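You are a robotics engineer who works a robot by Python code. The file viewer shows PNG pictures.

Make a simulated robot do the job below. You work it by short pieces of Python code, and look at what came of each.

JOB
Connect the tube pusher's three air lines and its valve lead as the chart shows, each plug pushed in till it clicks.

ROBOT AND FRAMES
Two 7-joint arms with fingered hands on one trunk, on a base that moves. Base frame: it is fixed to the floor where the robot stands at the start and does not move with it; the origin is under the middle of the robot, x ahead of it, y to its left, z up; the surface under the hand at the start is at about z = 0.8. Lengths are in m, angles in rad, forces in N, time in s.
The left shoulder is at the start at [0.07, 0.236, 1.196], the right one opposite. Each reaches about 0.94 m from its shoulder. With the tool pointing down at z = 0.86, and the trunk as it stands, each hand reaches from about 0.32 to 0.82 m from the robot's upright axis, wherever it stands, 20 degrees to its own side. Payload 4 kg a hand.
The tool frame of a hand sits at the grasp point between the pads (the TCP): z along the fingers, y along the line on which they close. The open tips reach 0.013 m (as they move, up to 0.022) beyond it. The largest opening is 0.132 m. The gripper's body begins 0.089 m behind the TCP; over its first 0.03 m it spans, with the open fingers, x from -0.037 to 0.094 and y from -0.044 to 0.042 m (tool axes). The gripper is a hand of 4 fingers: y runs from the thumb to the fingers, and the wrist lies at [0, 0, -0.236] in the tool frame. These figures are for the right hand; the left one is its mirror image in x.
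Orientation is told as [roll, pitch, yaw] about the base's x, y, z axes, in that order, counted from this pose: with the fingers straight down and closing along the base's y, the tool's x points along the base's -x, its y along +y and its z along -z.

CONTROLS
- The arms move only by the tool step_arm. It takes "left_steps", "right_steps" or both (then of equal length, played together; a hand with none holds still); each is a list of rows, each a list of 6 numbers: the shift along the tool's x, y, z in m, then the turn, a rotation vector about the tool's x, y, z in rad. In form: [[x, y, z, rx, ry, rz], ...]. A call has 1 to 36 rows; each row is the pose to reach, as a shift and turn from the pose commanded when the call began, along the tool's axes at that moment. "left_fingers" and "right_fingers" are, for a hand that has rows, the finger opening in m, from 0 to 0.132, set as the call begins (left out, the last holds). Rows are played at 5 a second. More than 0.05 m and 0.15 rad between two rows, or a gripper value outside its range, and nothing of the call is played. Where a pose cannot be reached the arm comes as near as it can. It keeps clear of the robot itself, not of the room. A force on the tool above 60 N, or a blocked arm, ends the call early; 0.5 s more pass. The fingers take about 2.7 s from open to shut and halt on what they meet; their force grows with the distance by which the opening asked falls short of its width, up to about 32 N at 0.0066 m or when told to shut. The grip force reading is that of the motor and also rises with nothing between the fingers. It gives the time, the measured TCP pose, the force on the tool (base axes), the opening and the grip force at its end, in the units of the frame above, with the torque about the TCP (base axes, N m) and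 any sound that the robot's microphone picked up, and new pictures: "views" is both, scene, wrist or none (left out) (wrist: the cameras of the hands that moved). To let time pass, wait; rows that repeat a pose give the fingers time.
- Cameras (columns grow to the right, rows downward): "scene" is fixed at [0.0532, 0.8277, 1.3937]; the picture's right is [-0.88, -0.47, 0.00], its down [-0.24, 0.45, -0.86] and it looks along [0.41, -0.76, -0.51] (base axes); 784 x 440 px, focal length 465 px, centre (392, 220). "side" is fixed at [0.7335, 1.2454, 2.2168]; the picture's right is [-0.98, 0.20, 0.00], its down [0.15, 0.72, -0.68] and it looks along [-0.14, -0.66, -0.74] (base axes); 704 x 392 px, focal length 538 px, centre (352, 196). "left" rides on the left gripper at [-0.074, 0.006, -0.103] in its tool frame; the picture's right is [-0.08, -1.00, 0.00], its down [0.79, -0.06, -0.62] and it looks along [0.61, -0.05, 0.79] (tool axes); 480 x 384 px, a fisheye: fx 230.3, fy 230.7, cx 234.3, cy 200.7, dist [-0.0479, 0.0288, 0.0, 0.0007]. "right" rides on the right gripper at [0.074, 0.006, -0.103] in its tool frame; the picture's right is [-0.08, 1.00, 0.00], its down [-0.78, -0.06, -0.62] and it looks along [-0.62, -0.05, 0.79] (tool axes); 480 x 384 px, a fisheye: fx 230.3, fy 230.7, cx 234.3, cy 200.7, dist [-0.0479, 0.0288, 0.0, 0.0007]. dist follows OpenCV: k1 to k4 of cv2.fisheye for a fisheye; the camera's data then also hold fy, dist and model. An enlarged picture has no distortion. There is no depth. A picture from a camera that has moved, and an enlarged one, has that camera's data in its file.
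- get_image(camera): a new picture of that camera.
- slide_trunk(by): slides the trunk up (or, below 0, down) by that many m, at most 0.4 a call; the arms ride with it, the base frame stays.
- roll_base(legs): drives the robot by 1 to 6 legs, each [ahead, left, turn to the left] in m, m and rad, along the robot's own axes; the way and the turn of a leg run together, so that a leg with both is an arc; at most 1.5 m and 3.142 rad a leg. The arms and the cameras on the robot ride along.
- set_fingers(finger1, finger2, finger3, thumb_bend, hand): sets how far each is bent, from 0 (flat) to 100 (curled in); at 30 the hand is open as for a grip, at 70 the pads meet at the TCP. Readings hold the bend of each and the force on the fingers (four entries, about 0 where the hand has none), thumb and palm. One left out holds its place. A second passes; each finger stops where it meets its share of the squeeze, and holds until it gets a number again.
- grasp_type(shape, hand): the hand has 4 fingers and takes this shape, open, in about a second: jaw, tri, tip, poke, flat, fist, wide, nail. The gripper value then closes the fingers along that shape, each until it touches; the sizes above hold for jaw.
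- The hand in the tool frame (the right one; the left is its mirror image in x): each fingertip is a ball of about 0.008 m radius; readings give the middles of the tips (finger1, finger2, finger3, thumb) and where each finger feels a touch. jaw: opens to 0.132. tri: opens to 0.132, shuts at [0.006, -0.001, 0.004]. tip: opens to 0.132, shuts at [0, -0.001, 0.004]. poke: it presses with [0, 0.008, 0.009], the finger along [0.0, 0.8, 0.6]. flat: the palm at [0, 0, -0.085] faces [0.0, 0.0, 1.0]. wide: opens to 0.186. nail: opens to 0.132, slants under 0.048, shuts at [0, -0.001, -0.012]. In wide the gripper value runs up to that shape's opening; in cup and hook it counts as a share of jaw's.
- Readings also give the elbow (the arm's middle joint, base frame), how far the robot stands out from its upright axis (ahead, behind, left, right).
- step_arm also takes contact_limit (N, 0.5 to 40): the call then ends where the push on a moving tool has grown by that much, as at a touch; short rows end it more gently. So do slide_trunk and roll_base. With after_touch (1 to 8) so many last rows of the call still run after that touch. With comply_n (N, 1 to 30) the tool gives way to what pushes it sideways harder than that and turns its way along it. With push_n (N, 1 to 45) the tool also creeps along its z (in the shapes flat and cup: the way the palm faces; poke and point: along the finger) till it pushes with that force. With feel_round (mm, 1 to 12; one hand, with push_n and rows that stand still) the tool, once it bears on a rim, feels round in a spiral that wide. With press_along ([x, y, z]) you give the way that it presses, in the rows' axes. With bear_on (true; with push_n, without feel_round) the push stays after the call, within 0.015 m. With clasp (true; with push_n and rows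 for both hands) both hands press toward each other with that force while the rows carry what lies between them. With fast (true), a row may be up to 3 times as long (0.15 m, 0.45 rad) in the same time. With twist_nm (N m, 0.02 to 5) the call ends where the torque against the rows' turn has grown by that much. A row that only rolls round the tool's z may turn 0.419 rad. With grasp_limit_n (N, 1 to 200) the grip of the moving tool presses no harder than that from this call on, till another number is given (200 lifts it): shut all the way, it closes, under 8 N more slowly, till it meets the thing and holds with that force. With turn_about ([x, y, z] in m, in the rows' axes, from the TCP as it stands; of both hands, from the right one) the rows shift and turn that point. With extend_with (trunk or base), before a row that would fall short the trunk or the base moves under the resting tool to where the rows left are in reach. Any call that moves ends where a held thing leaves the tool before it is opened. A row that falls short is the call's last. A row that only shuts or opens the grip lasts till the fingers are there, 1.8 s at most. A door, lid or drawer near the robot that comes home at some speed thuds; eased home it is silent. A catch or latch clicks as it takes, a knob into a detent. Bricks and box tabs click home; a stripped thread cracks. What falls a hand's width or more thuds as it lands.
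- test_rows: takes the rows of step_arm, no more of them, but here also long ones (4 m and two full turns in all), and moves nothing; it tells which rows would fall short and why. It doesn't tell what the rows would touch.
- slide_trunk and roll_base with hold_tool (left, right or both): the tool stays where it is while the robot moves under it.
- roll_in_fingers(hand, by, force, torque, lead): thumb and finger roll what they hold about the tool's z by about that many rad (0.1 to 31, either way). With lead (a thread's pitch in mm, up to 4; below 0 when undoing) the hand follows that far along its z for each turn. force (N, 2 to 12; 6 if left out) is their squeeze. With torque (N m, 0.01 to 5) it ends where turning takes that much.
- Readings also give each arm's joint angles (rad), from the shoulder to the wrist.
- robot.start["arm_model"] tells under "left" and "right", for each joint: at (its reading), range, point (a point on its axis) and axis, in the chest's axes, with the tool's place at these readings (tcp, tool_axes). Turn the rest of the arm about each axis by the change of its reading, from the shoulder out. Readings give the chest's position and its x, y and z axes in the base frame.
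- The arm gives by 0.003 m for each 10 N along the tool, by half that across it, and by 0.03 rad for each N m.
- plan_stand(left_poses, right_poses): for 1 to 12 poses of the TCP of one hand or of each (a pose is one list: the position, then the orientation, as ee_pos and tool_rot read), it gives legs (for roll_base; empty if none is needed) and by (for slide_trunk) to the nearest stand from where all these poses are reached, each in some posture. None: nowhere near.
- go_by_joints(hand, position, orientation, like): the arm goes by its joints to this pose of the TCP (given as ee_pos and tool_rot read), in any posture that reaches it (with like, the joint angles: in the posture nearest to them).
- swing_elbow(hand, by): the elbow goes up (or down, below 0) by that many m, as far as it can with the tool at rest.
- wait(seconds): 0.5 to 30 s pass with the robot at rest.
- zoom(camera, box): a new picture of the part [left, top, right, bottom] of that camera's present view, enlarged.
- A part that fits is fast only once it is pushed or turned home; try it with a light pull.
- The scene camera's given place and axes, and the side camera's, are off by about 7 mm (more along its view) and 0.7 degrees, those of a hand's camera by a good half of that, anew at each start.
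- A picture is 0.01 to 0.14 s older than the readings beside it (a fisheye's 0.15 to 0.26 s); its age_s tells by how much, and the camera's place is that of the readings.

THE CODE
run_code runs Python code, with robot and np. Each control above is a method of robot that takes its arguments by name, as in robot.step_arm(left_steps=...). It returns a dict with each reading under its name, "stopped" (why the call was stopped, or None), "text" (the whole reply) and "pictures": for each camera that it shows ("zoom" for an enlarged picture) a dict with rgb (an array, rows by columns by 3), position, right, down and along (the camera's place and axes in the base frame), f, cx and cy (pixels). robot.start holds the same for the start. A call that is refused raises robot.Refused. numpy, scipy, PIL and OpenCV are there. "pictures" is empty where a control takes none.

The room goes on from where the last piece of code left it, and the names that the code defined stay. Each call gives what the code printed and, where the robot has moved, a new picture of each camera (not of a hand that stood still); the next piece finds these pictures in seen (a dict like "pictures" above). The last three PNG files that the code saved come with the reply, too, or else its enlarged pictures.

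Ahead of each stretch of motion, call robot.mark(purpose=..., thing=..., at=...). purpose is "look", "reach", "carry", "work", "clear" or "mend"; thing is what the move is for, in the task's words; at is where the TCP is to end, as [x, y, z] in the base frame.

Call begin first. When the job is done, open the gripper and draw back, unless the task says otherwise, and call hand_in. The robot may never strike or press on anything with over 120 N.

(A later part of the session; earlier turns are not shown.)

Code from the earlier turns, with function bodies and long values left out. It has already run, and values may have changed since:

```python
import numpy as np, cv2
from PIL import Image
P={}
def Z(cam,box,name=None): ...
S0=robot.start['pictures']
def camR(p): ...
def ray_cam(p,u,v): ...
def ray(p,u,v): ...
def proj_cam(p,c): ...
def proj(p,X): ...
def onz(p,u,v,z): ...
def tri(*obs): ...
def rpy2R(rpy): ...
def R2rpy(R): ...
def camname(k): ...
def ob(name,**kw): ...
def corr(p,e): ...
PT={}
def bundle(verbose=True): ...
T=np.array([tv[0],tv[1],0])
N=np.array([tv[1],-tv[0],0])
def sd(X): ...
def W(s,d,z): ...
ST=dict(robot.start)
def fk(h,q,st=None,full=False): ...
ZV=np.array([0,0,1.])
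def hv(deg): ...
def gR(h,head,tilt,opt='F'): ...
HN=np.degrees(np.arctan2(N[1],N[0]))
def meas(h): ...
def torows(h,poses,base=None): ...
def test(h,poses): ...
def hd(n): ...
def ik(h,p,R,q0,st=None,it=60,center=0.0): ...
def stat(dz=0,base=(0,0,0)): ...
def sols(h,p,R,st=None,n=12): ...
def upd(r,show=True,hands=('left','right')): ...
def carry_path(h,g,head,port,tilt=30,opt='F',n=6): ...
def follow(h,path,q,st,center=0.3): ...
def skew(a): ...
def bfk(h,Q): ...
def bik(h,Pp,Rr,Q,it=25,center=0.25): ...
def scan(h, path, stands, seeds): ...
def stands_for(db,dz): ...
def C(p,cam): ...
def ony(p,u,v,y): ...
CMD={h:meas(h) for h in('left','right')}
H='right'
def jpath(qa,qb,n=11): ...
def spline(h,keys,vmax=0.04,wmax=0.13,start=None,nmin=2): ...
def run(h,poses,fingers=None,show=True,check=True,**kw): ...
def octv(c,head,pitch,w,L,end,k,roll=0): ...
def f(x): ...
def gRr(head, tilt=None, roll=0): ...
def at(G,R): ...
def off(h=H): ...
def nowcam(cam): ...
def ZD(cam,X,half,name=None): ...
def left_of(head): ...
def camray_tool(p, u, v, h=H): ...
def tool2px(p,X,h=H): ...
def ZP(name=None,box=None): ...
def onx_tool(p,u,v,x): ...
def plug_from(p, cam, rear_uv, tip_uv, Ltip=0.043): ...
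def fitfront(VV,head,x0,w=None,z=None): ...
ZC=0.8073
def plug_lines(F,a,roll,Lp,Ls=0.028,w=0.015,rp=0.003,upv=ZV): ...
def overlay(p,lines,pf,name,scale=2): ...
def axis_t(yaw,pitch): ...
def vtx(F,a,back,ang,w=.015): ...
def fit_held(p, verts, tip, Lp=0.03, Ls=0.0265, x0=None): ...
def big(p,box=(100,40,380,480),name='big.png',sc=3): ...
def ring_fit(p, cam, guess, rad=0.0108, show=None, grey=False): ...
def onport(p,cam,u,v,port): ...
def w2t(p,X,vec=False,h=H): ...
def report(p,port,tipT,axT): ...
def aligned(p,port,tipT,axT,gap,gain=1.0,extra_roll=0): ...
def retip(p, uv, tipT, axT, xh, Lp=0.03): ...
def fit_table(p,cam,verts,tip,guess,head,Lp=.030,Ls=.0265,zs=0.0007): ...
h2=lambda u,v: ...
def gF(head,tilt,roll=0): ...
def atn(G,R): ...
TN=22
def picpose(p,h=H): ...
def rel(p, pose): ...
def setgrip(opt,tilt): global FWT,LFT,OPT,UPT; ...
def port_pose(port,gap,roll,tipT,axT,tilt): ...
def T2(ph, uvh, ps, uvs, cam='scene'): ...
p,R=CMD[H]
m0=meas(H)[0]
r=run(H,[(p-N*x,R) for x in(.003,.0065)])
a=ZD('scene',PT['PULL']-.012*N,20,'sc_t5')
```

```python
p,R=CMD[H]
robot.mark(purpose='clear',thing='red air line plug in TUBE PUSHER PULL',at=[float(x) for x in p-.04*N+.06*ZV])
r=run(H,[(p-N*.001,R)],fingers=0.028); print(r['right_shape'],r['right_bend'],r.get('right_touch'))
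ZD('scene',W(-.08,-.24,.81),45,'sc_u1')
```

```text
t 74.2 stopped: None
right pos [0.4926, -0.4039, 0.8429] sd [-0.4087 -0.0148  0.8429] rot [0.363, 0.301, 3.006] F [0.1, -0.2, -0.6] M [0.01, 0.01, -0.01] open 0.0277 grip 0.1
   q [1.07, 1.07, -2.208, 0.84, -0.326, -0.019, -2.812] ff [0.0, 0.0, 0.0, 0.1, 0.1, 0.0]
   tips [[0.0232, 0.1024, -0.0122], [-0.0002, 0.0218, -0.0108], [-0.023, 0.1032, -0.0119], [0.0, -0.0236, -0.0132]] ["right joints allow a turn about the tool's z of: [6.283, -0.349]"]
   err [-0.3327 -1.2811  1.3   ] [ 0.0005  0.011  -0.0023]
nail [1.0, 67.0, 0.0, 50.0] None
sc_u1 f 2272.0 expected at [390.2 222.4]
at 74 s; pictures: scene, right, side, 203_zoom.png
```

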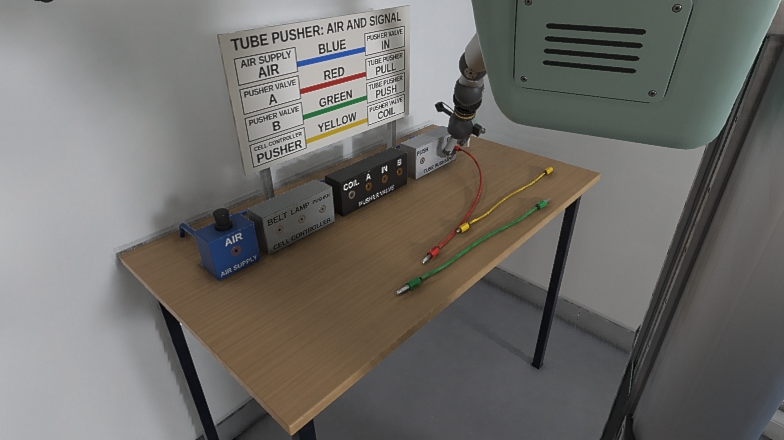

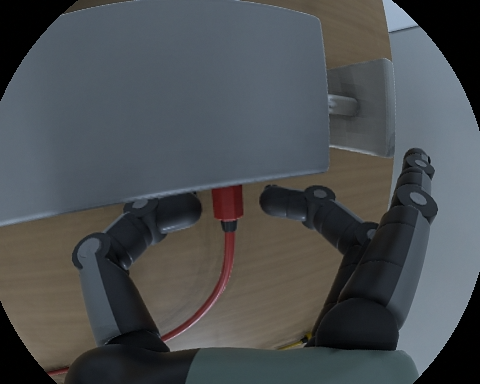

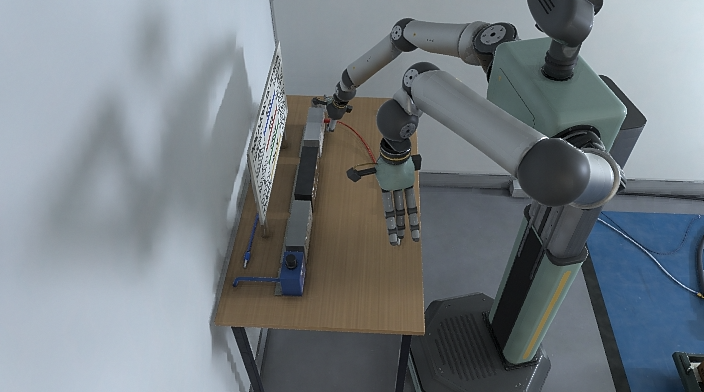

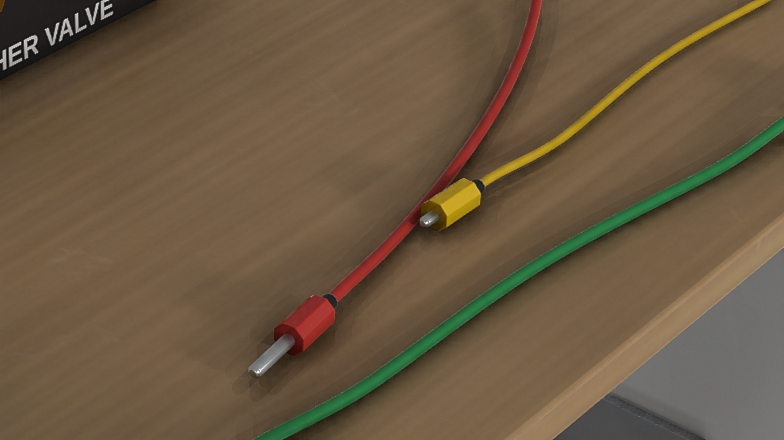

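```python
g=onz(C(P['sc_u1'],'scene'),304,325,ZC); p=ZD('scene',g,22,'sc_u2'); print(sd(g))
q=C(P['sc_u1'],'scene')
print('green tube',[sd(onz(q,*uv,.803)).round(3) for uv in[(262,438),(370,388),(480,310),(580,243),(700,180)]])
print('red tube',[sd(onz(q,*uv,.803)).round(3) for uv in[(380,258),(415,218),(470,150),(520,60)]])
print('yellow',sd(onz(q,454,204,ZC)),sd(onz(q,424,222,ZC)))
# the corner of the two walls, as a vertical line in the two fixed cameras
a=Z('scene',[440,30,520,150],'sc_wall'); b=Z('side',[240,0,320,100],'sd_wall')
```

```text
sc_u2 f 4647.2 expected at [391.9 224.8]
[ 0.009  -0.2595  0.8073]
green tube [array([ 0.079, -0.293,  0.803]), array([ 0.021, -0.305,  0.803]), array([-0.058, -0.307,  0.803]), array([-0.134, -0.31 ,  0.803]), array([-0.221, -0.323,  0.803])]
red tube [array([-0.061, -0.249,  0.803]), array([-0.1  , -0.24 ,  0.803]), array([-0.169, -0.223,  0.803]), array([-0.264, -0.189,  0.803])]
yellow [-0.1169 -0.2504  0.8073] [-0.0945 -0.2492  0.8073]
sc_wall 3.67 times; it has an f, cx and cy of its own {'position': array([0.0532, 0.8277, 1.3937]), 'right': array([-0.8805, -0.4741,  0.    ]), 'down': array([-0.2432,  0.4517, -0.8584]), 'along': array([ 0.407 , -0.7558, -0.513 ]), 'f': 1704.0, 'cx': 69.3, 'cy': 696.7, 'age_s': 0.068}
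sd_wall 3.92 times; it has an f, cx and cy of its own {'position': array([0.7335, 1.2454, 2.2168]), 'right': array([-0.9792,  0.2028,  0.    ]), 'down': array([ 0.1492,  0.7201, -0.6776]), 'along': array([-0.1374, -0.6636, -0.7354]), 'f': 2110.9, 'cx': 634.2, 'cy': 768.3, 'age_s': 0.066}
at 74 s; pictures: 205_zoom.png, 206_zoom.png, 207_zoom.png
```

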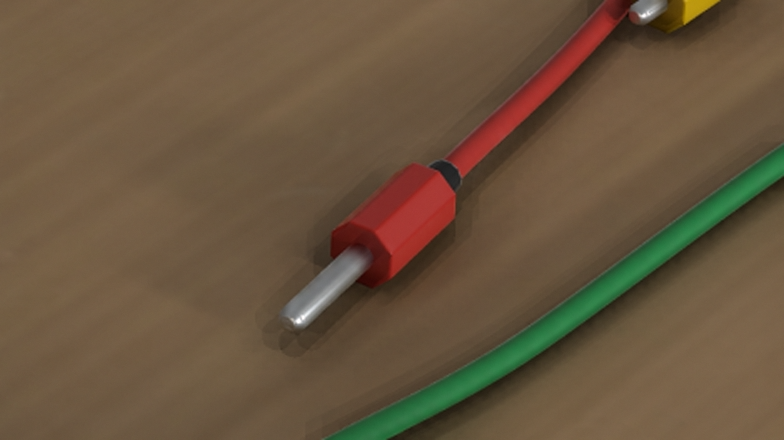

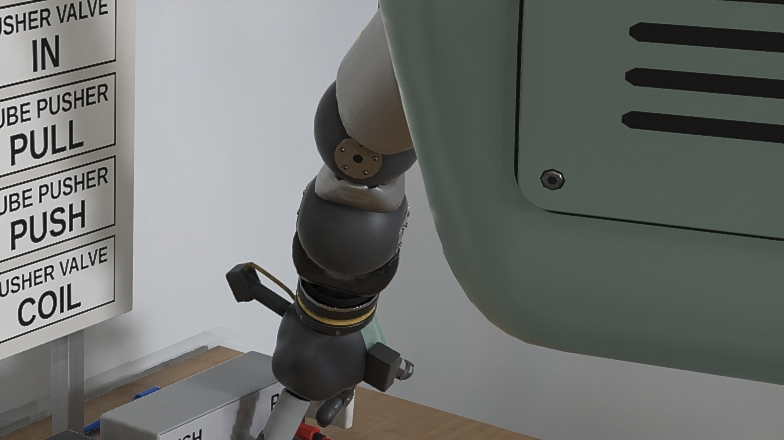

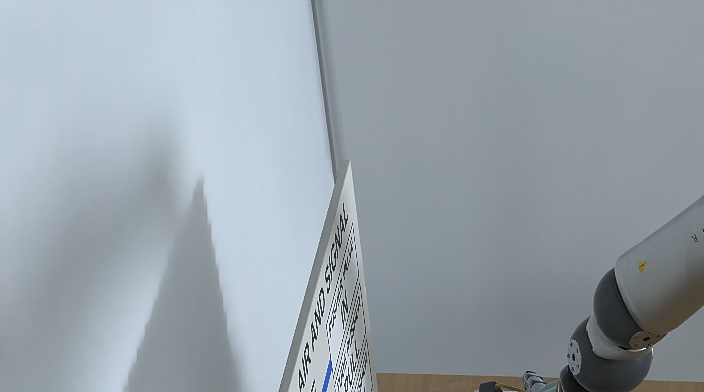

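```python
def plug2(p,cam,front_uv,tip_uv,rear_uv):
    q=C(p,cam); f_,t_,r_=[onz(q,*uv,ZC) for uv in(front_uv,tip_uv,rear_uv)]; v=t_-r_; head=np.degrees(np.arctan2(v[1],v[0]))
    print('front',sd(f_),'head %.1f'%head,'pin %.4f back %.4f'%(np.linalg.norm(t_-f_),np.linalg.norm(f_-r_))); return f_,head
FR,hR=plug2(P['sc_u2'],'scene',(361,252),(292,319),(452,171))
G=FR-.016*hv(hR); G[2]=.811; Rg=gRr(hR,TN,2.5)
p,R=CMD[H]
keys=[(p+.028*ZV-.012*N,R),atn(W(-.33,-.12,.92),gR(H,-50,8,'F')),atn(W(-.1,-.22,.90),gRr(100,12,2)),atn(G+[0,0,.022],Rg)]
path=spline(H,keys,vmax=.035,wmax=.12); print(len(path))
end=(W(-.057,-.07,.86),gRr(HN,TN,25))
t=test(H,path+[atn(G,Rg),atn(G+[0,0,.04],Rg),atn(W(-.03,-.16,.86),gRr(35,TN,12)),atn(*end),atn(end[0]+.06*N,end[1])])
if 'every row' in t['text']:
    robot.mark(purpose='reach',thing='red air line, second plug',at=[float(x) for x in atn(G,Rg)[0]])
    r=run(H,path,fingers=0.026)
    p=ZD('right',G,40,'r_v1'); B=big(p,(120,60,360,420))
```

```text
front [ 0.0212 -0.2609  0.8073] head 82.7 pin 0.0287 back 0.0372
19
right right hand would fall short: row 23, 24 (row 23: joint 3, 7 at its end (1 is at the shoulder); short by 0.037 m and 1.972 rad; another posture of the arm reaches the last pose; with extend_with the robot looks for a place from which the rows are in reach)
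right fingertips at the last pose, as now bent (base frame): [[0.593, 0.035, 0.895], [0.594, -0.045, 0.868], [0.632, 0.017, 0.91], [0.582, -0.086, 0.85]]
at 74 s; pictures: scene, side
```

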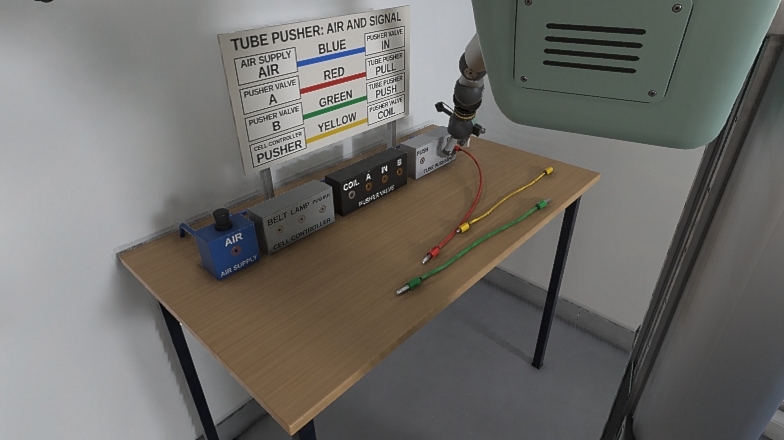

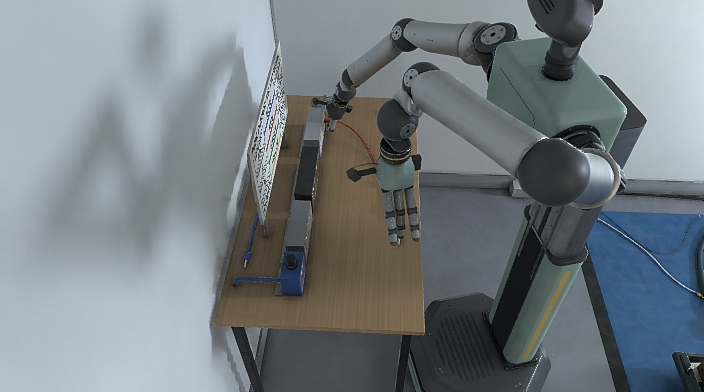

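```python
robot.mark(purpose='reach',thing='red air line, second plug',at=[float(x) for x in atn(G,Rg)[0]])
r=run(H,path,fingers=0.026)
t=test(H,[atn(G,Rg),atn(G+[0,0,.04],Rg),atn(W(-.03,-.16,.86),gRr(35,TN,12)),atn(*end),atn(end[0]+.06*N,end[1])])
p=ZD('right',G,40,'r_v1'); B=big(p,(120,60,360,420))
```

```text
t 78.9 stopped: None
right pos [0.3629, 0.0616, 0.8223] sd [ 0.008  -0.2595  0.8223] rot [0.056, -0.379, 1.421] F [-0.3, 0.0, 0.7] M [0.03, 0.02, -0.01] open 0.0258 grip 0.0
   q [0.967, 1.145, -1.997, 1.751, -0.449, -0.04, -1.005] ff [0.0, 0.0, 0.1, 0.0, 0.1, 0.0]
   tips [[0.0238, 0.1022, -0.0119], [-0.0002, 0.0202, -0.0115], [-0.0229, 0.1026, -0.0122], [-0.0002, -0.0228, -0.0125]] ["right joints allow a turn about the tool's z of: [4.189, -2.094]"]
   err [ 1.345  -1.9805  0.3502] [-0.0033  0.0089 -0.0012]
right every row is in reach
right fingertips at the last pose, as now bent (base frame): [[0.593, 0.034, 0.894], [0.594, -0.046, 0.867], [0.632, 0.016, 0.91], [0.583, -0.085, 0.85]]
r_v1 f 1317.5 expected at [239.5 248.2]
at 79 s; pictures: scene, right, side, big.png
```

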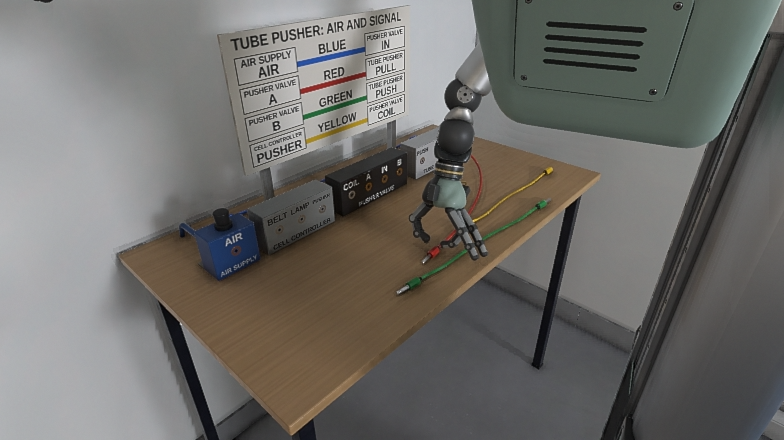

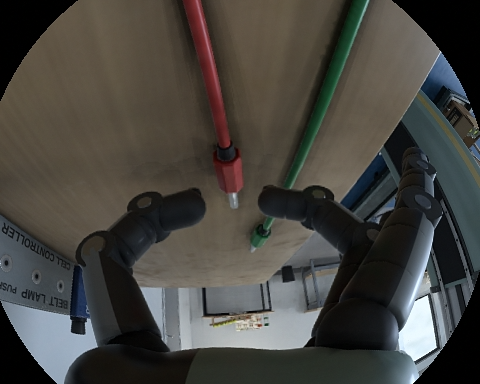

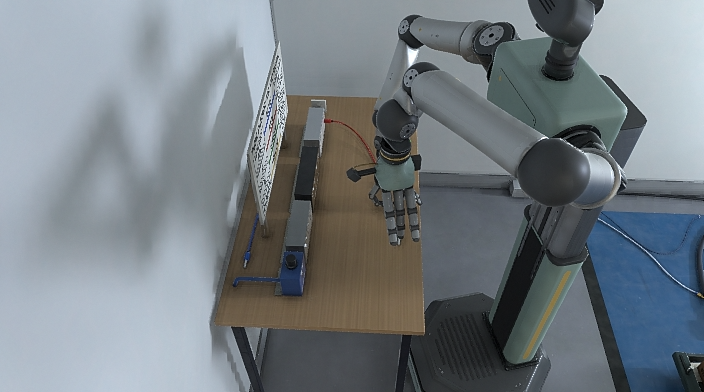

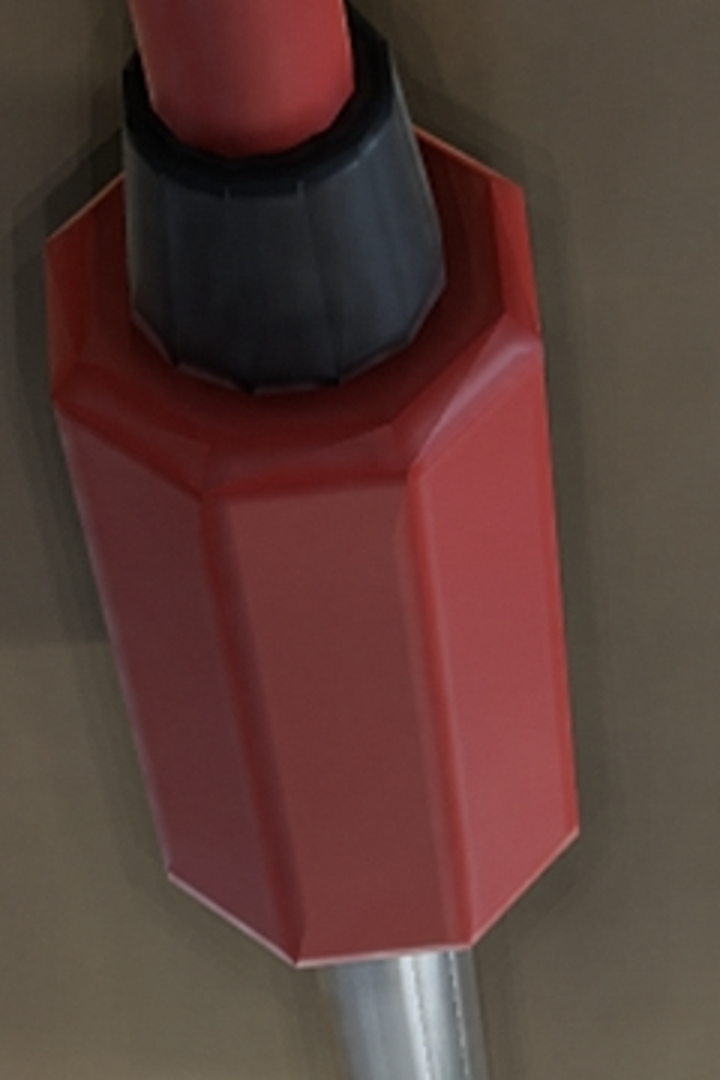

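```python
def descend(pk,FR,hR,opt,tilt=None,roll=2.5,back=.016,zs=(.012,.007,.004,.002,0,-.002,-.004,-.006)):
    tilt=TN if tilt is None else tilt
    G=FR-back*hv(hR); G[2]=FR[2]+.004; Rg=gF(hR,tilt,roll) if opt=='F' else gRr(hR,tilt,roll)
    print('shift mm',(atn(G,Rg)[0]-picpose(P[pk])[0])*1e3)
    r=run(H,[rel(P[pk],atn(G+[0,0,z],Rg)) for z in zs],contact_limit=4); print('touch',r.get('right_touch'))
    pp,RR=meas(H); print('tip z',[(pp+RR@np.array(t))[2].round(4) for t in ST['right_fingertips']]); return r
FR,hR=fit_table(P['r_v1'],'right',[(0,-2,B(168,876)),(0,-1,B(297,967)),(0,0,B(471,947)),(0,1,B(579,832)),(1,-2,B(53,402)),(1,-1,B(205,497)),(1,0,B(409,475)),(1,1,B(543,350)),(1,-3,B(45,242)),(1,2,B(524,188))],None,FR,hR)
r=descend('r_v1',FR,hR,'R')
RBOX=[187,160,277,250]
p=ZP('r_v2',RBOX)
```

```text
front [0.3661 0.0766 0.807 ] [ 0.0234 -0.2602  0.807 ] head 83.0 roll -0.2 res [-0.2  0.2 -0.4 -0.2 -0.4  0.2  0.7 -0.1 -0.4 -0.7 -0.8  0.2  0.5 -0.2  0.3 -1.7  0.2  1.3  0.4  1.2 -0.5 -0. ]
shift mm [ -0.3207   2.4369 -21.141 ]
t 81.2 stopped: stopped in row 8 (right hand): the force on the tool changed by as much as was asked; the commanded pose now lies on the row's line, as far along as the tool got
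right pos [0.3627, 0.0643, 0.8] sd [ 0.0105 -0.2604  0.8   ] rot [0.047, -0.377, 1.432] F [1.0, -0.7, 2.1] M [0.01, 0.03, 0.03] open 0.0264 grip 0.0
   q [0.922, 1.096, -1.997, 1.688, -0.403, -0.037, -1.026] ff [0.7, 0.1, 0.0, 0.0, 1.1, 0.0]
   tips [[0.0238, 0.1022, -0.0119], [-0.0002, 0.0202, -0.0115], [-0.0229, 0.1026, -0.0122], [-0.0001, -0.0217, -0.0127]] ["right joints allow a turn about the tool's z of: [4.189, -2.094]", "stopped in row 8 (right hand): the force on the tool changed by as much as was asked; the commanded pose now lies on the row's line, as far along as the tool got"]
   err [ 1.4657 -1.7174  5.1912] [-0.0087  0.0114 -0.0004]
touch [[0.0263, 0.1018, -0.0068], None, None, [0.0059, -0.018, -0.0026]]
tip z [np.float64(0.8068), np.float64(0.8116), np.float64(0.8242), np.float64(0.8109)]
at 81 s; pictures: scene, right, side, 217_zoom.png
```

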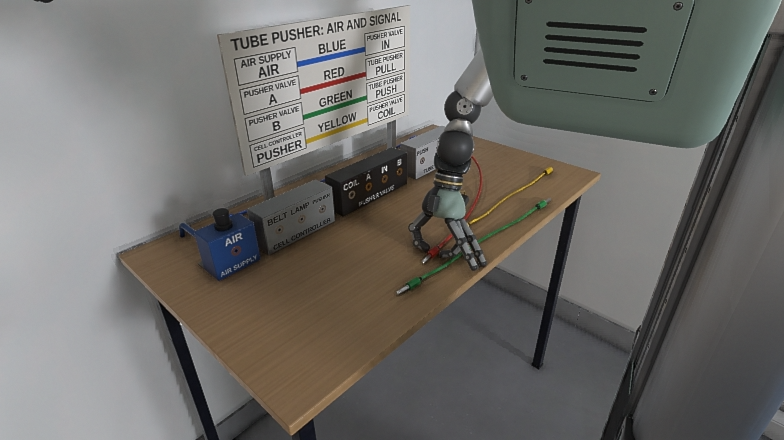

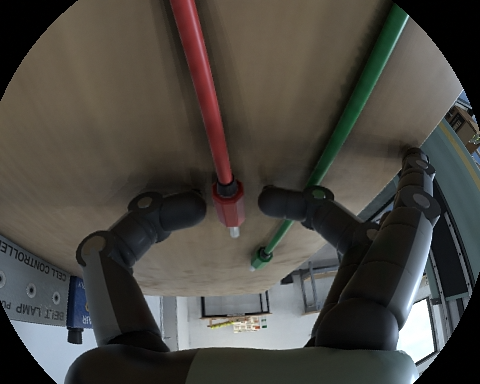

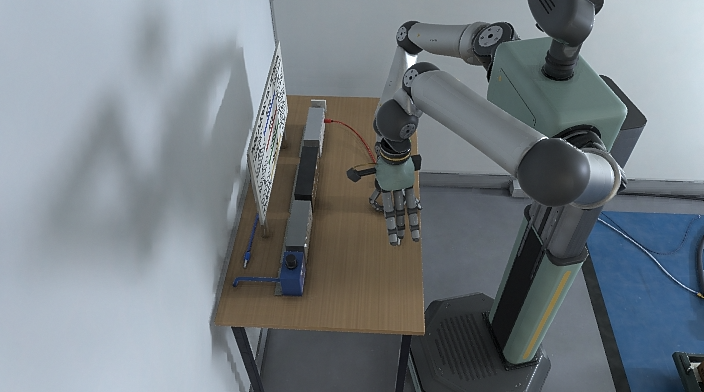

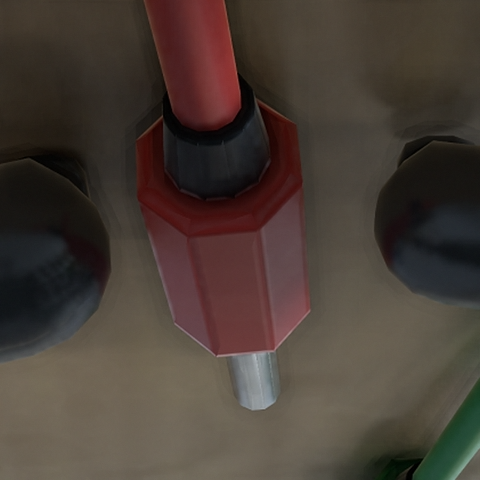

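```python
setgrip('R',TN)
fit_held(P['r_v2'],[(0,-67.5,(174,322)),(0,-22.5,(217,357)),(0,22.5,(274,351)),(0,67.5,(311,311)),(1,-67.5,(137,199)),(1,-22.5,(188,237)),(1,22.5,(260,231)),(1,67.5,(302,183))],None)
def grab(thing,box,dz=-.0008):
    p,R=CMD[H]
    r=run(H,[(p+[0,0,dz],R)],fingers=0.0,grasp_limit_n=8); print('touch',r.get('right_touch'))
    a=ZP(None,box); ff=r['right_finger forces']
    if min(ff[1],ff[4])<3: print('NO GRIP'); return None
    p,R=CMD[H]; robot.mark(purpose='carry',thing=thing,at=[float(x) for x in DEST])
    r=run(H,[(p+[0,0,z],R) for z in(.005,.012,.02)],fingers=0.0,grasp_limit_n=200)
    r=upd(robot.set_fingers(finger1=0,finger3=0,hand='right'),hands=(H,)); print(r['right_fingertips'],r['right_bend'],r.get('right_touch'))
    return ZP('r_held',box)
DEST=PT['A']-.07*N
p=grab('red air line plug to PUSHER VALVE A',RBOX)
B=big(p,(110,60,350,420))
```

```text
front [-0.0148 -0.0019 -0.0037] rel pinch fwd/left/up mm [16.8 -0.4 -2.2] yaw,pitch,roll [-0.1 -0.1  2.5] res [ 0.2  1.1 -0.6 -0.6  0.1  0.1  0.1 -0.7  0.4  0.2  0.   0.1 -1.7 -0.5  1.5  0.3]
t 82.5 stopped: None
right pos [0.3604, 0.0647, 0.799] sd [ 0.0103 -0.2627  0.799 ] rot [0.051, -0.374, 1.433] F [-0.6, -0.9, 2.0] M [-0.01, 0.26, 0.05] open 0.0132 grip 8.4
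   q [0.92, 1.096, -1.998, 1.688, -0.405, -0.037, -1.025] ff [2.5, 2.9, 0.1, 0.0, 3.0, 0.0]
   tips [[0.0238, 0.1022, -0.0119], [0.0002, 0.013, -0.0119], [-0.0238, 0.0995, -0.0095], [-0.0007, -0.0169, -0.0131]] ["right joints allow a turn about the tool's z of: [4.189, -2.094]"]
   err [-2.3  0.4 -0.2] [-0.0025  0.0041  0.0025]
touch [[0.0254, 0.1011, -0.006], [-0.0005, 0.0055, -0.0119], None, [-0.0007, -0.0087, -0.0132]]
NO GRIP
Traceback (most recent call last):
  File "code68", line 15, in <module>
    B=big(p,(110,60,350,420))
  File "code41", line 3, in big
    x0,y0,x1,y1=box; im=Image.fromarray(p['rgb'][y0:y1,x0:x1]).resize(((x1-x0)*sc,(y1-y0)*sc),Image.BICUBIC); im.save(name)
                                        ~^^^^^^^
TypeError: 'NoneType' object is not subscriptable
at 83 s; pictures: scene, right, side, 221_zoom.png
```

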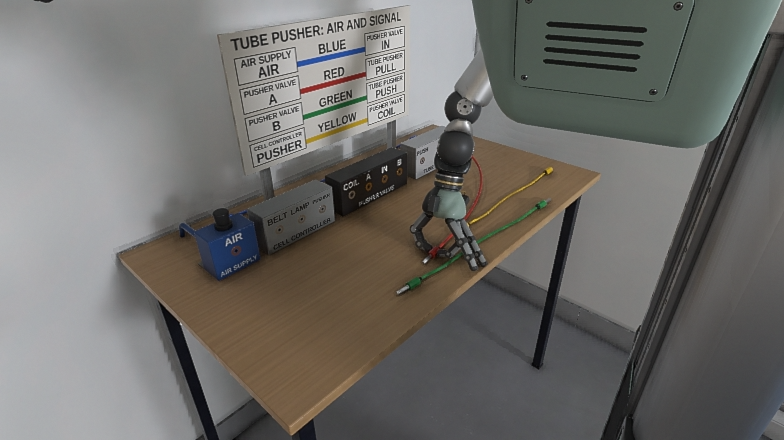

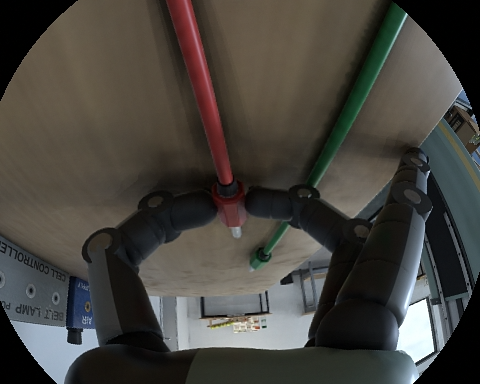

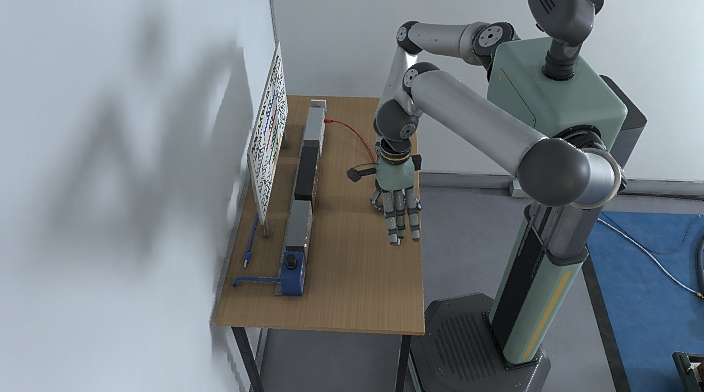

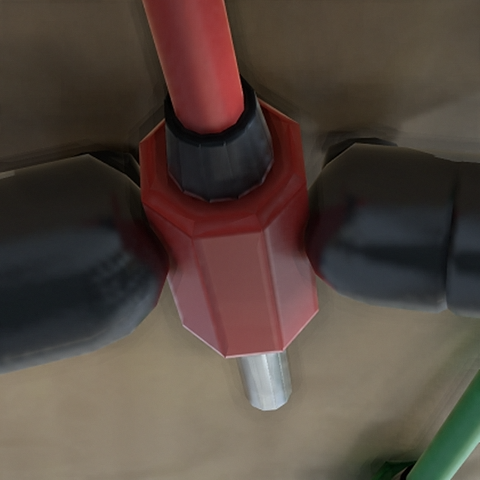

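```python
def lift(thing,box):
    p,R=CMD[H]; robot.mark(purpose='carry',thing=thing,at=[float(x) for x in DEST])
    r=run(H,[(p+[0,0,z],R) for z in(.003,.010,.02)],fingers=0.0,grasp_limit_n=200)
    r=upd(robot.set_fingers(finger1=0,finger3=0,hand='right'),hands=(H,)); print(r['right_fingertips'],r['right_bend'],r.get('right_touch'))
    return ZP('r_held',box)
def grab(thing,box,dz=-.0008):
    p,R=CMD[H]
    r=run(H,[(p+[0,0,dz],R)],fingers=0.0,grasp_limit_n=8); print('touch',r.get('right_touch'))
    ff=r['right_finger forces']
    if min(ff[1],ff[4])<1.5 or r['right_opening']<.007: print('NO GRIP'); return ZP(None,box)
    return lift(thing,box)
p=lift('red air line plug to PUSHER VALVE A',RBOX)
B=big(p,(110,60,350,420))
```

```text
t 83.6 stopped: None
right pos [0.3619, 0.0638, 0.8203] sd [ 0.0098 -0.261   0.8203] rot [0.043, -0.385, 1.435] F [0.8, -0.5, -0.7] M [0.01, -0.01, -0.03] open 0.0082 grip 14.3
   q [0.949, 1.145, -1.986, 1.754, -0.435, -0.051, -1.025] ff [0.0, 14.7, 0.0, 0.0, 14.8, 0.1]
   tips [[0.0233, 0.0863, 0.0013], [0.0003, 0.0118, -0.0114], [-0.0222, 0.0777, 0.0054], [0.0, -0.0146, -0.0124]] ["right joints allow a turn about the tool's z of: [4.189, -2.094]"]
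   err [-0.8 -0.5  1.1] [ 0.0074 -0.0048  0.0015]
t 84.6 stopped: None
right pos [0.362, 0.0637, 0.8199] sd [ 0.0098 -0.2609  0.8199] rot [0.043, -0.385, 1.435] F [-0.1, -0.5, -0.5] M [0.01, 0.01, -0.01] open 0.1054 grip 13.4
   q [0.948, 1.145, -1.986, 1.754, -0.435, -0.049, -1.025] ff [0.0, 13.1, 0.0, 0.1, 13.1, 0.0]
[[0.0224, 0.1024, -0.0131], [0.0003, 0.0118, -0.0114], [-0.0231, 0.1042, -0.0128], [0.0, -0.0146, -0.0124]] [1.0, 73.0, 0.0, 89.0] [None, [-0.0003, 0.0065, -0.0105], None, [0.0002, -0.0078, -0.013]]
at 85 s; pictures: scene, right, side, big.png
```

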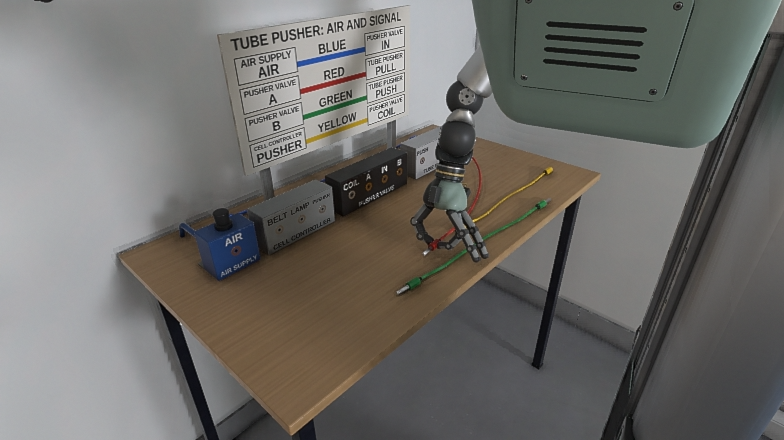

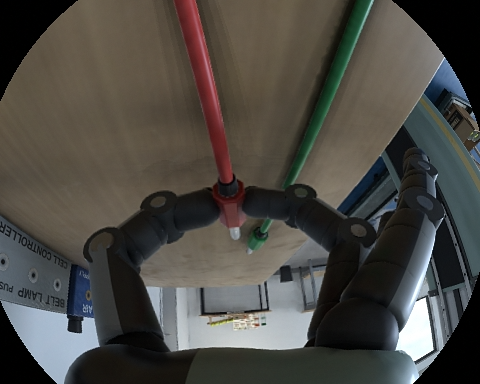

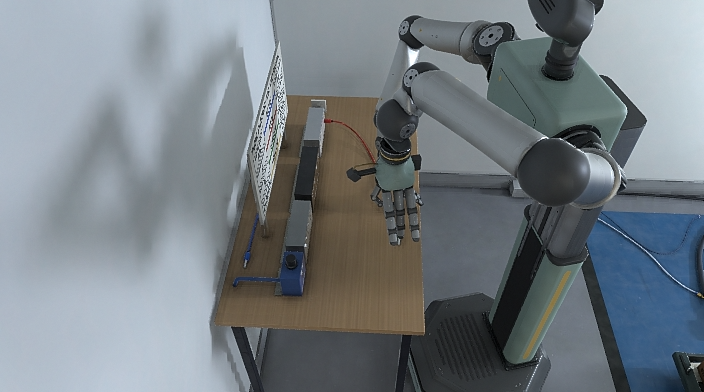

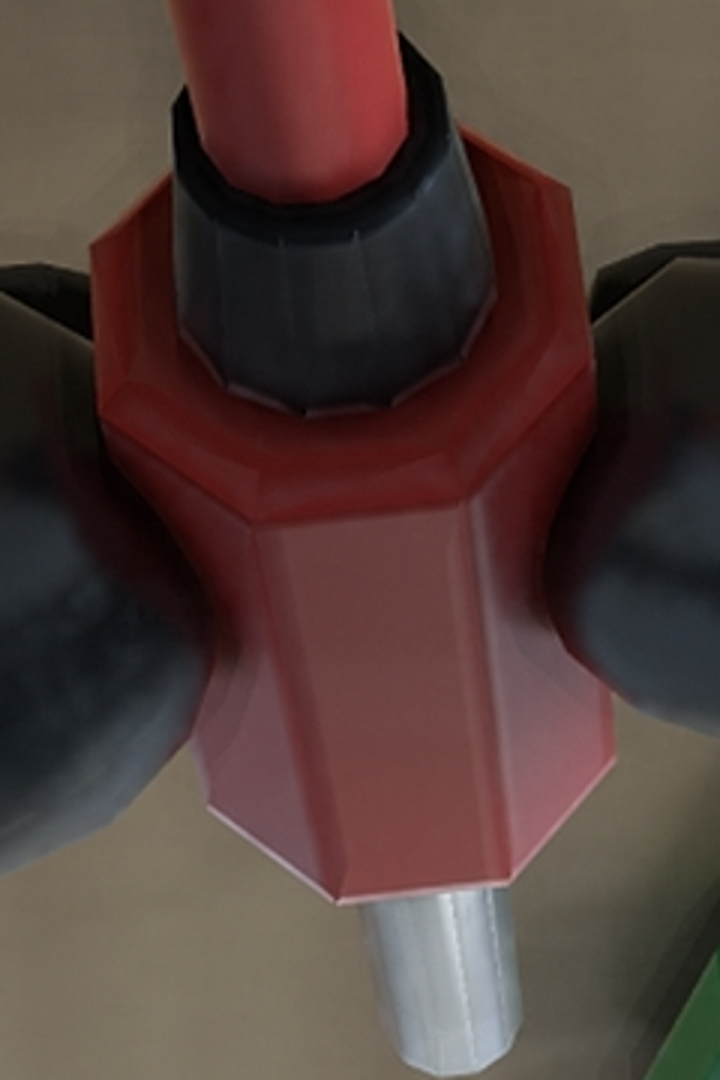

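```python
xh,tipT,axT=fit_held(P['r_held'],[(0,-67.5,B(208,806)),(0,-22.5,B(337,904)),(0,22.5,B(510,885)),(0,67.5,B(616,760)),(1,-67.5,B(99,416)),(1,-22.5,B(254,529)),(1,22.5,B(466,502)),(1,67.5,B(592,360)),(1,-112.5,B(90,246)),(1,112.5,B(569,188))],B(454,1017))
end=port_pose(PT['A'],.015,25,tipT,axT,TN)
def spares(R): print('spares rel plug front fwd/left/up',[(np.array([N,T,ZV])@(R@(np.array(ST['right_fingertips'][i])-xh[:3]))*1e3).round(1) for i in(0,2)])
spares(end[1])
keys=[atn(W(.0,-.21,.858),gRr(60,TN,8)),atn(W(-.035,-.12,.862),gRr(15,TN,18)),end]
path=spline(H,keys,vmax=.02,wmax=.11); print(len(path))
test(H,path+[(end[0]+.055*N,end[1])])
r=run(H,path); print(r.get('right_touch'))
p=ZP('r_w1',[187,175,277,265]); port,rad,_=ring_fit(p,'right',PT['A'],rad=.0104,show='ring.png'); report(p,port,tipT,axT)
p=ZP('r_w0',RBOX); B=big(p,(110,60,350,440))
```

```text
front [-0.015  -0.0015 -0.0043] rel pinch fwd/left/up mm [16.8  0.  -1.6] yaw,pitch,roll [-0.1  1.5  4. ] res [-0.5  0.5 -0.2 -0.2 -0.1 -0.6  0.5 -0.2 -0.4  0.5 -0.2 -1.2 -0.6 -0.4  1.1 -0.4 -0.5  0.9  0.8  1.2  0.1 -0.1]
spares rel plug front fwd/left/up [array([-38.2,  96.2,  39.5]), array([ 4.5, 91.2, 54.5])]
16
right every row is in reach
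right fingertips at the last pose, as now bent (base frame): [[0.593, 0.035, 0.891], [0.593, -0.053, 0.858], [0.633, 0.018, 0.906], [0.586, -0.077, 0.848]]
t 88.4 stopped: None
right pos [0.5415, -0.0473, 0.8432] sd [-0.0515 -0.059   0.8432] rot [0.47, -0.323, -0.416] F [-0.7, 0.5, 0.1] M [-0.01, -0.01, 0.01] open 0.1053 grip 13.0
   q [0.752, 1.169, -1.628, 1.447, -0.199, 0.037, 0.492] ff [0.0, 13.2, 0.0, 0.0, 13.3, 0.1]
   tips [[0.0224, 0.1024, -0.0131], [0.0003, 0.0118, -0.0114], [-0.0231, 0.1042, -0.0128], [0.0, -0.0146, -0.0124]] ["right joints allow a turn about the tool's z of: [4.887, -3.84]"]
   err [-1.8549 -0.235  -0.1251] [ 0.0072 -0.0022  0.0019]
[None, [-0.0013, 0.0076, -0.0102], None, [0.0002, -0.0079, -0.0114]]
ring [-0.0571  0.0003  0.8505] rad 0.01029 n 80 inl 80 px [264.1 365.9]
tip rel port  s 1.0  d -14.8  z -0.7 mm;  axis yaw -0.0 pitch 0.1 deg
at 88 s; pictures: scene, right, side, ring.png, big.png
```

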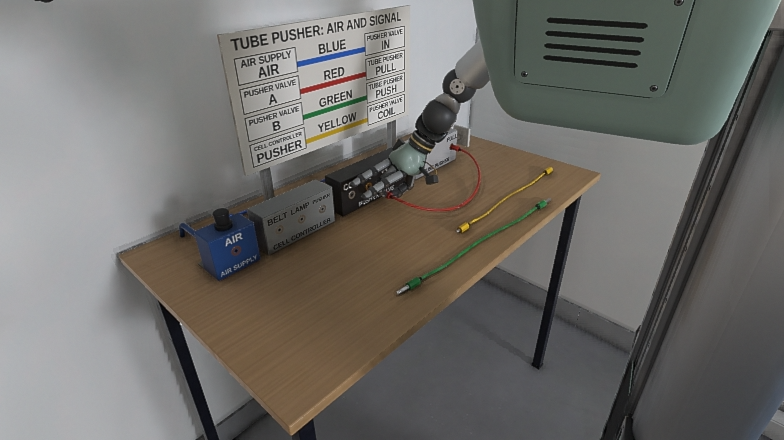

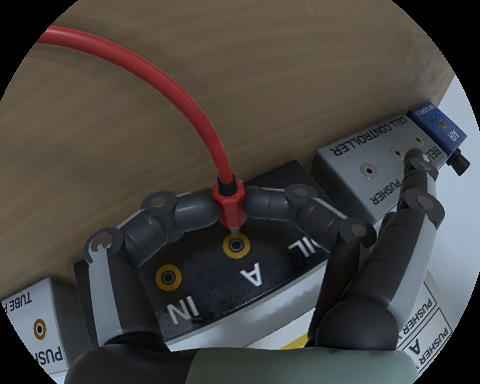

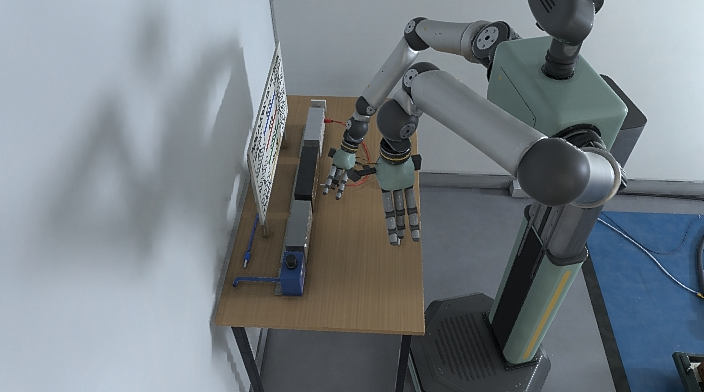

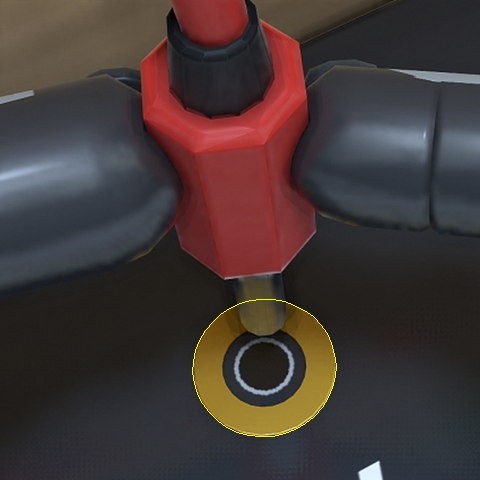

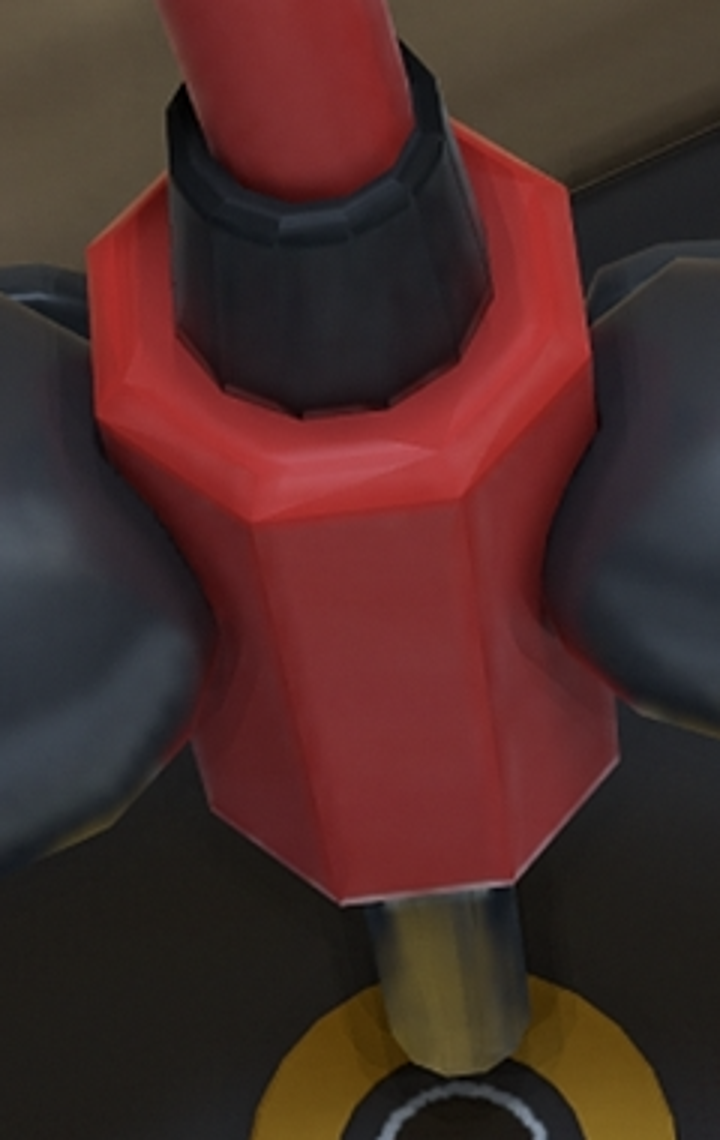

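```python
def rescale(p,port,rad,true=.0104,w=.6):
    o=C(p,'right')['position']; return o+(port-o)*(1+w*(true/rad-1))
def enter(pk,port,tipT,axT,thing,Lp=.030,free=.012):
    tgt=aligned(P[pk],port,tipT,axT,.003)
    robot.mark(purpose='work',thing=thing,at=[float(x) for x in tgt[0]+(Lp+.003)*N])
    pre=spline(H,[tgt],vmax=.005,wmax=.03)
    xs=np.arange(.002,.003+free+1e-6,.0025); xs[-1]=.003+free
    r=run(H,pre+[(tgt[0]+N*x,tgt[1]) for x in xs],contact_limit=4.5)
    print('F.N %.1f'%(np.array(r['right_wrist_force'])@N),'depth by reading %.4f'%((meas(H)[0]-tgt[0])@N-.003)); return r
def press(dist,limit=18):
    p,R=CMD[H]; n=int(np.ceil(dist/.003)); m0=meas(H)[0]
    r=run(H,[(p+N*dist*(i+1)/n,R) for i in range(n)],contact_limit=limit); print('F.N %.1f'%(np.array(r['right_wrist_force'])@N),'went %.4f'%((meas(H)[0]-m0)@N),'heard',r.get('heard')); return r
tipT,axT=retip(P['r_w0'],B(459,1015),tipT,axT,xh)
port2=rescale(P['r_w1'],port,rad)
r=enter('r_w1',port2,tipT,axT,'red air line plug into PUSHER VALVE A')
ZP('r_w2',[187,175,277,265])
if r['stopped'] is None:
    r=press(.028); ZP('r_w3',[177,150,287,260]); ZD('side',PT['A'],22,'sd_w3')
```

```text
tip rel port  s 1.1  d -15.8  z -0.4 mm;  axis yaw 0.2 pitch 0.1 deg
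t 90.7 stopped: None
right pos [0.5693, -0.0543, 0.8433] sd [-0.0512 -0.0303  0.8433] rot [0.472, -0.322, -0.424] F [-1.1, -1.2, 1.0] M [0.0, -0.01, 0.03] open 0.1054 grip 13.7
   q [0.78, 1.121, -1.609, 1.354, -0.243, 0.077, 0.497] ff [0.0, 13.0, 0.0, 0.0, 13.7, 0.1]
   tips [[0.0224, 0.1024, -0.0131], [0.0003, 0.0118, -0.0114], [-0.0231, 0.1042, -0.0128], [0.0, -0.0146, -0.0124]] ["right joints allow a turn about the tool's z of: [6.283, -3.84]"]
   err [-0.697   0.8175 -0.452 ] [ 0.0089 -0.004  -0.0016]
F.N -0.8 depth by reading 0.0111
t 93.2 stopped: None
right pos [0.5907, -0.0617, 0.8415] sd [-0.0528 -0.0077  0.8415] rot [0.467, -0.318, -0.422] F [-9.9, 2.5, 1.6] M [-0.04, -0.08, -0.03] open 0.1053 grip 15.3
   q [0.806, 1.066, -1.599, 1.253, -0.288, 0.127, 0.487] ff [0.0, 15.2, 0.0, 0.1, 15.2, 0.0]
   tips [[0.0224, 0.1024, -0.0131], [0.0003, 0.0118, -0.0114], [-0.0231, 0.1042, -0.0128], [0.0, -0.0146, -0.0124]] ["right joints allow a turn about the tool's z of: [6.283, -3.84]", 'heard: snap']
   err [-6.362   0.5928 -2.252 ] [ 0.0062  0.0016 -0.0012]
F.N -10.2 went 0.0226 heard snap
sd_w3 f 4797.6 expected at [352.6 200.3]
at 93 s; pictures: scene, right, side, 236_zoom.png, 239_zoom.png, 240_zoom.png
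```

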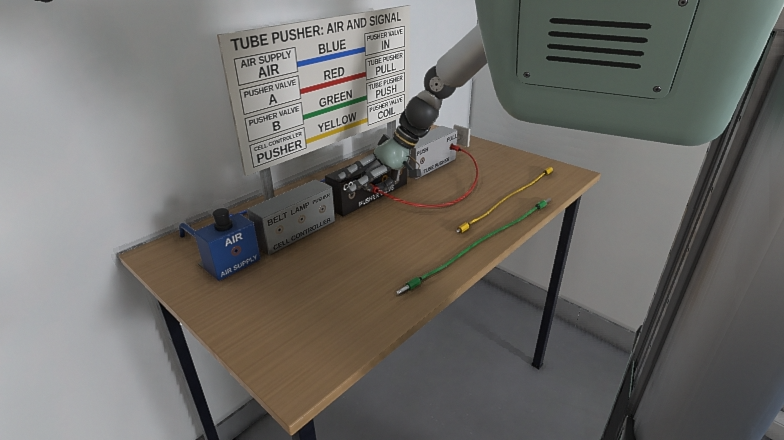

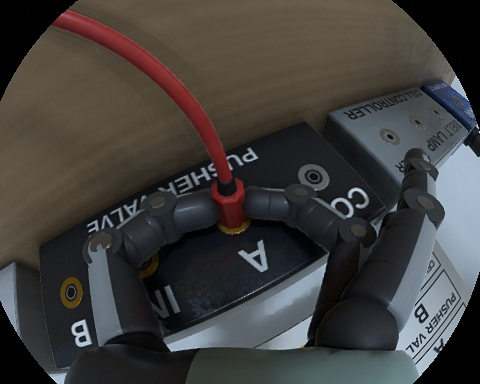

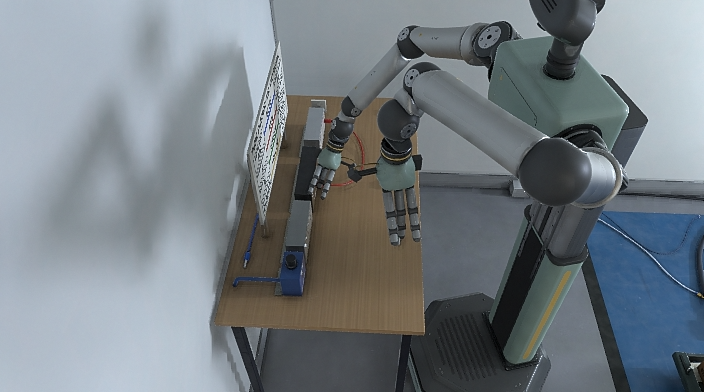

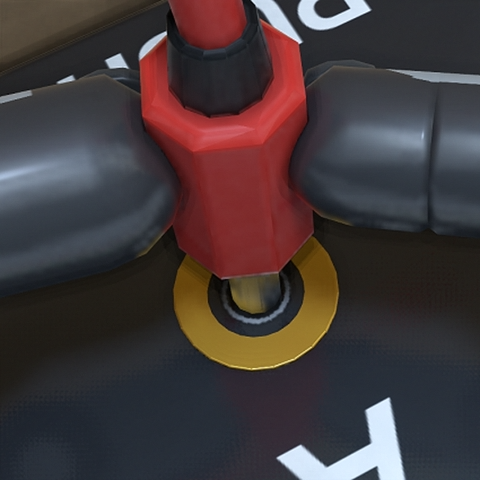

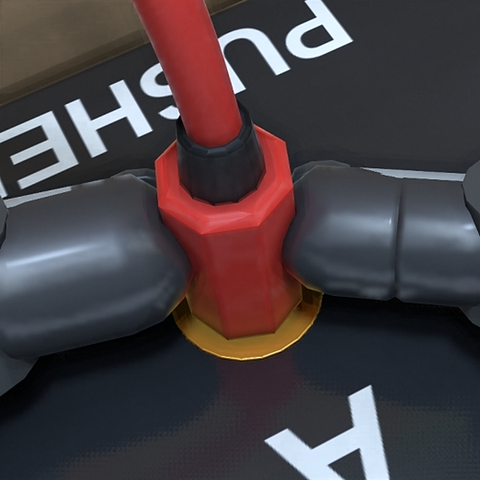

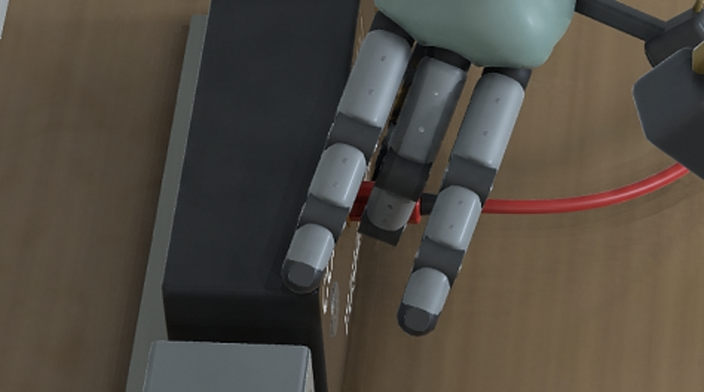

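```python
def pullcheck(want=5):
    p,R=CMD[H]; f=np.array(ST['right_wrist_force'])@N; dist=(want-f)*.00072; m0=meas(H)[0]
    r=run(H,[(p-N*dist*u,R) for u in(.3,.65,1)],show=False); print('pull: F.N %.1f'%(np.array(r['right_wrist_force'])@N),'tool moved %.4f'%((meas(H)[0]-m0)@N),r['stopped'],r.get('heard')); return r
def release(thing,opening=.026):
    p,R=CMD[H]; robot.mark(purpose='clear',thing=thing,at=[float(x) for x in p-.03*N+.06*ZV])
    r=run(H,[(p-N*.001,R)],fingers=opening,show=False); print('released',r['right_opening'],r['right_finger forces'],r['right_wrist_force'],r.get('heard')); return r
pullcheck(); a=ZP('r_w4',[177,150,287,260])
release('red air line plug in PUSHER VALVE A'); b=ZP('r_w5',[177,150,287,260])
Image.fromarray(np.hstack([P['r_w3']['rgb'],a['rgb'],b['rgb']])).save('cmp.png')
p=ZD('scene',W(-.117,-.25,ZC),20,'sc_y1'); Image.fromarray(p['rgb']).save('a.png')
q=C(S0['scene'],'scene'); print('red loop',[sd(onz(q,*uv,.805)).round(3) for uv in[(420,206),(440,207),(460,201),(472,190)]])
```

```text
pull: F.N 2.8 tool moved -0.0020 None None
released 0.0266 [0.0, 0.0, 0.0, 0.0, 0.0, 0.0] [-0.1, 0.6, 0.0] None
sc_y1 f 5111.9 expected at [392.6 216.3]
red loop [array([-0.13 , -0.107,  0.805]), array([-0.16 , -0.148,  0.805]), array([-0.219, -0.167,  0.805]), array([-0.29 , -0.155,  0.805])]
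at 96 s; pictures: scene, right, side, cmp.png, a.png
```

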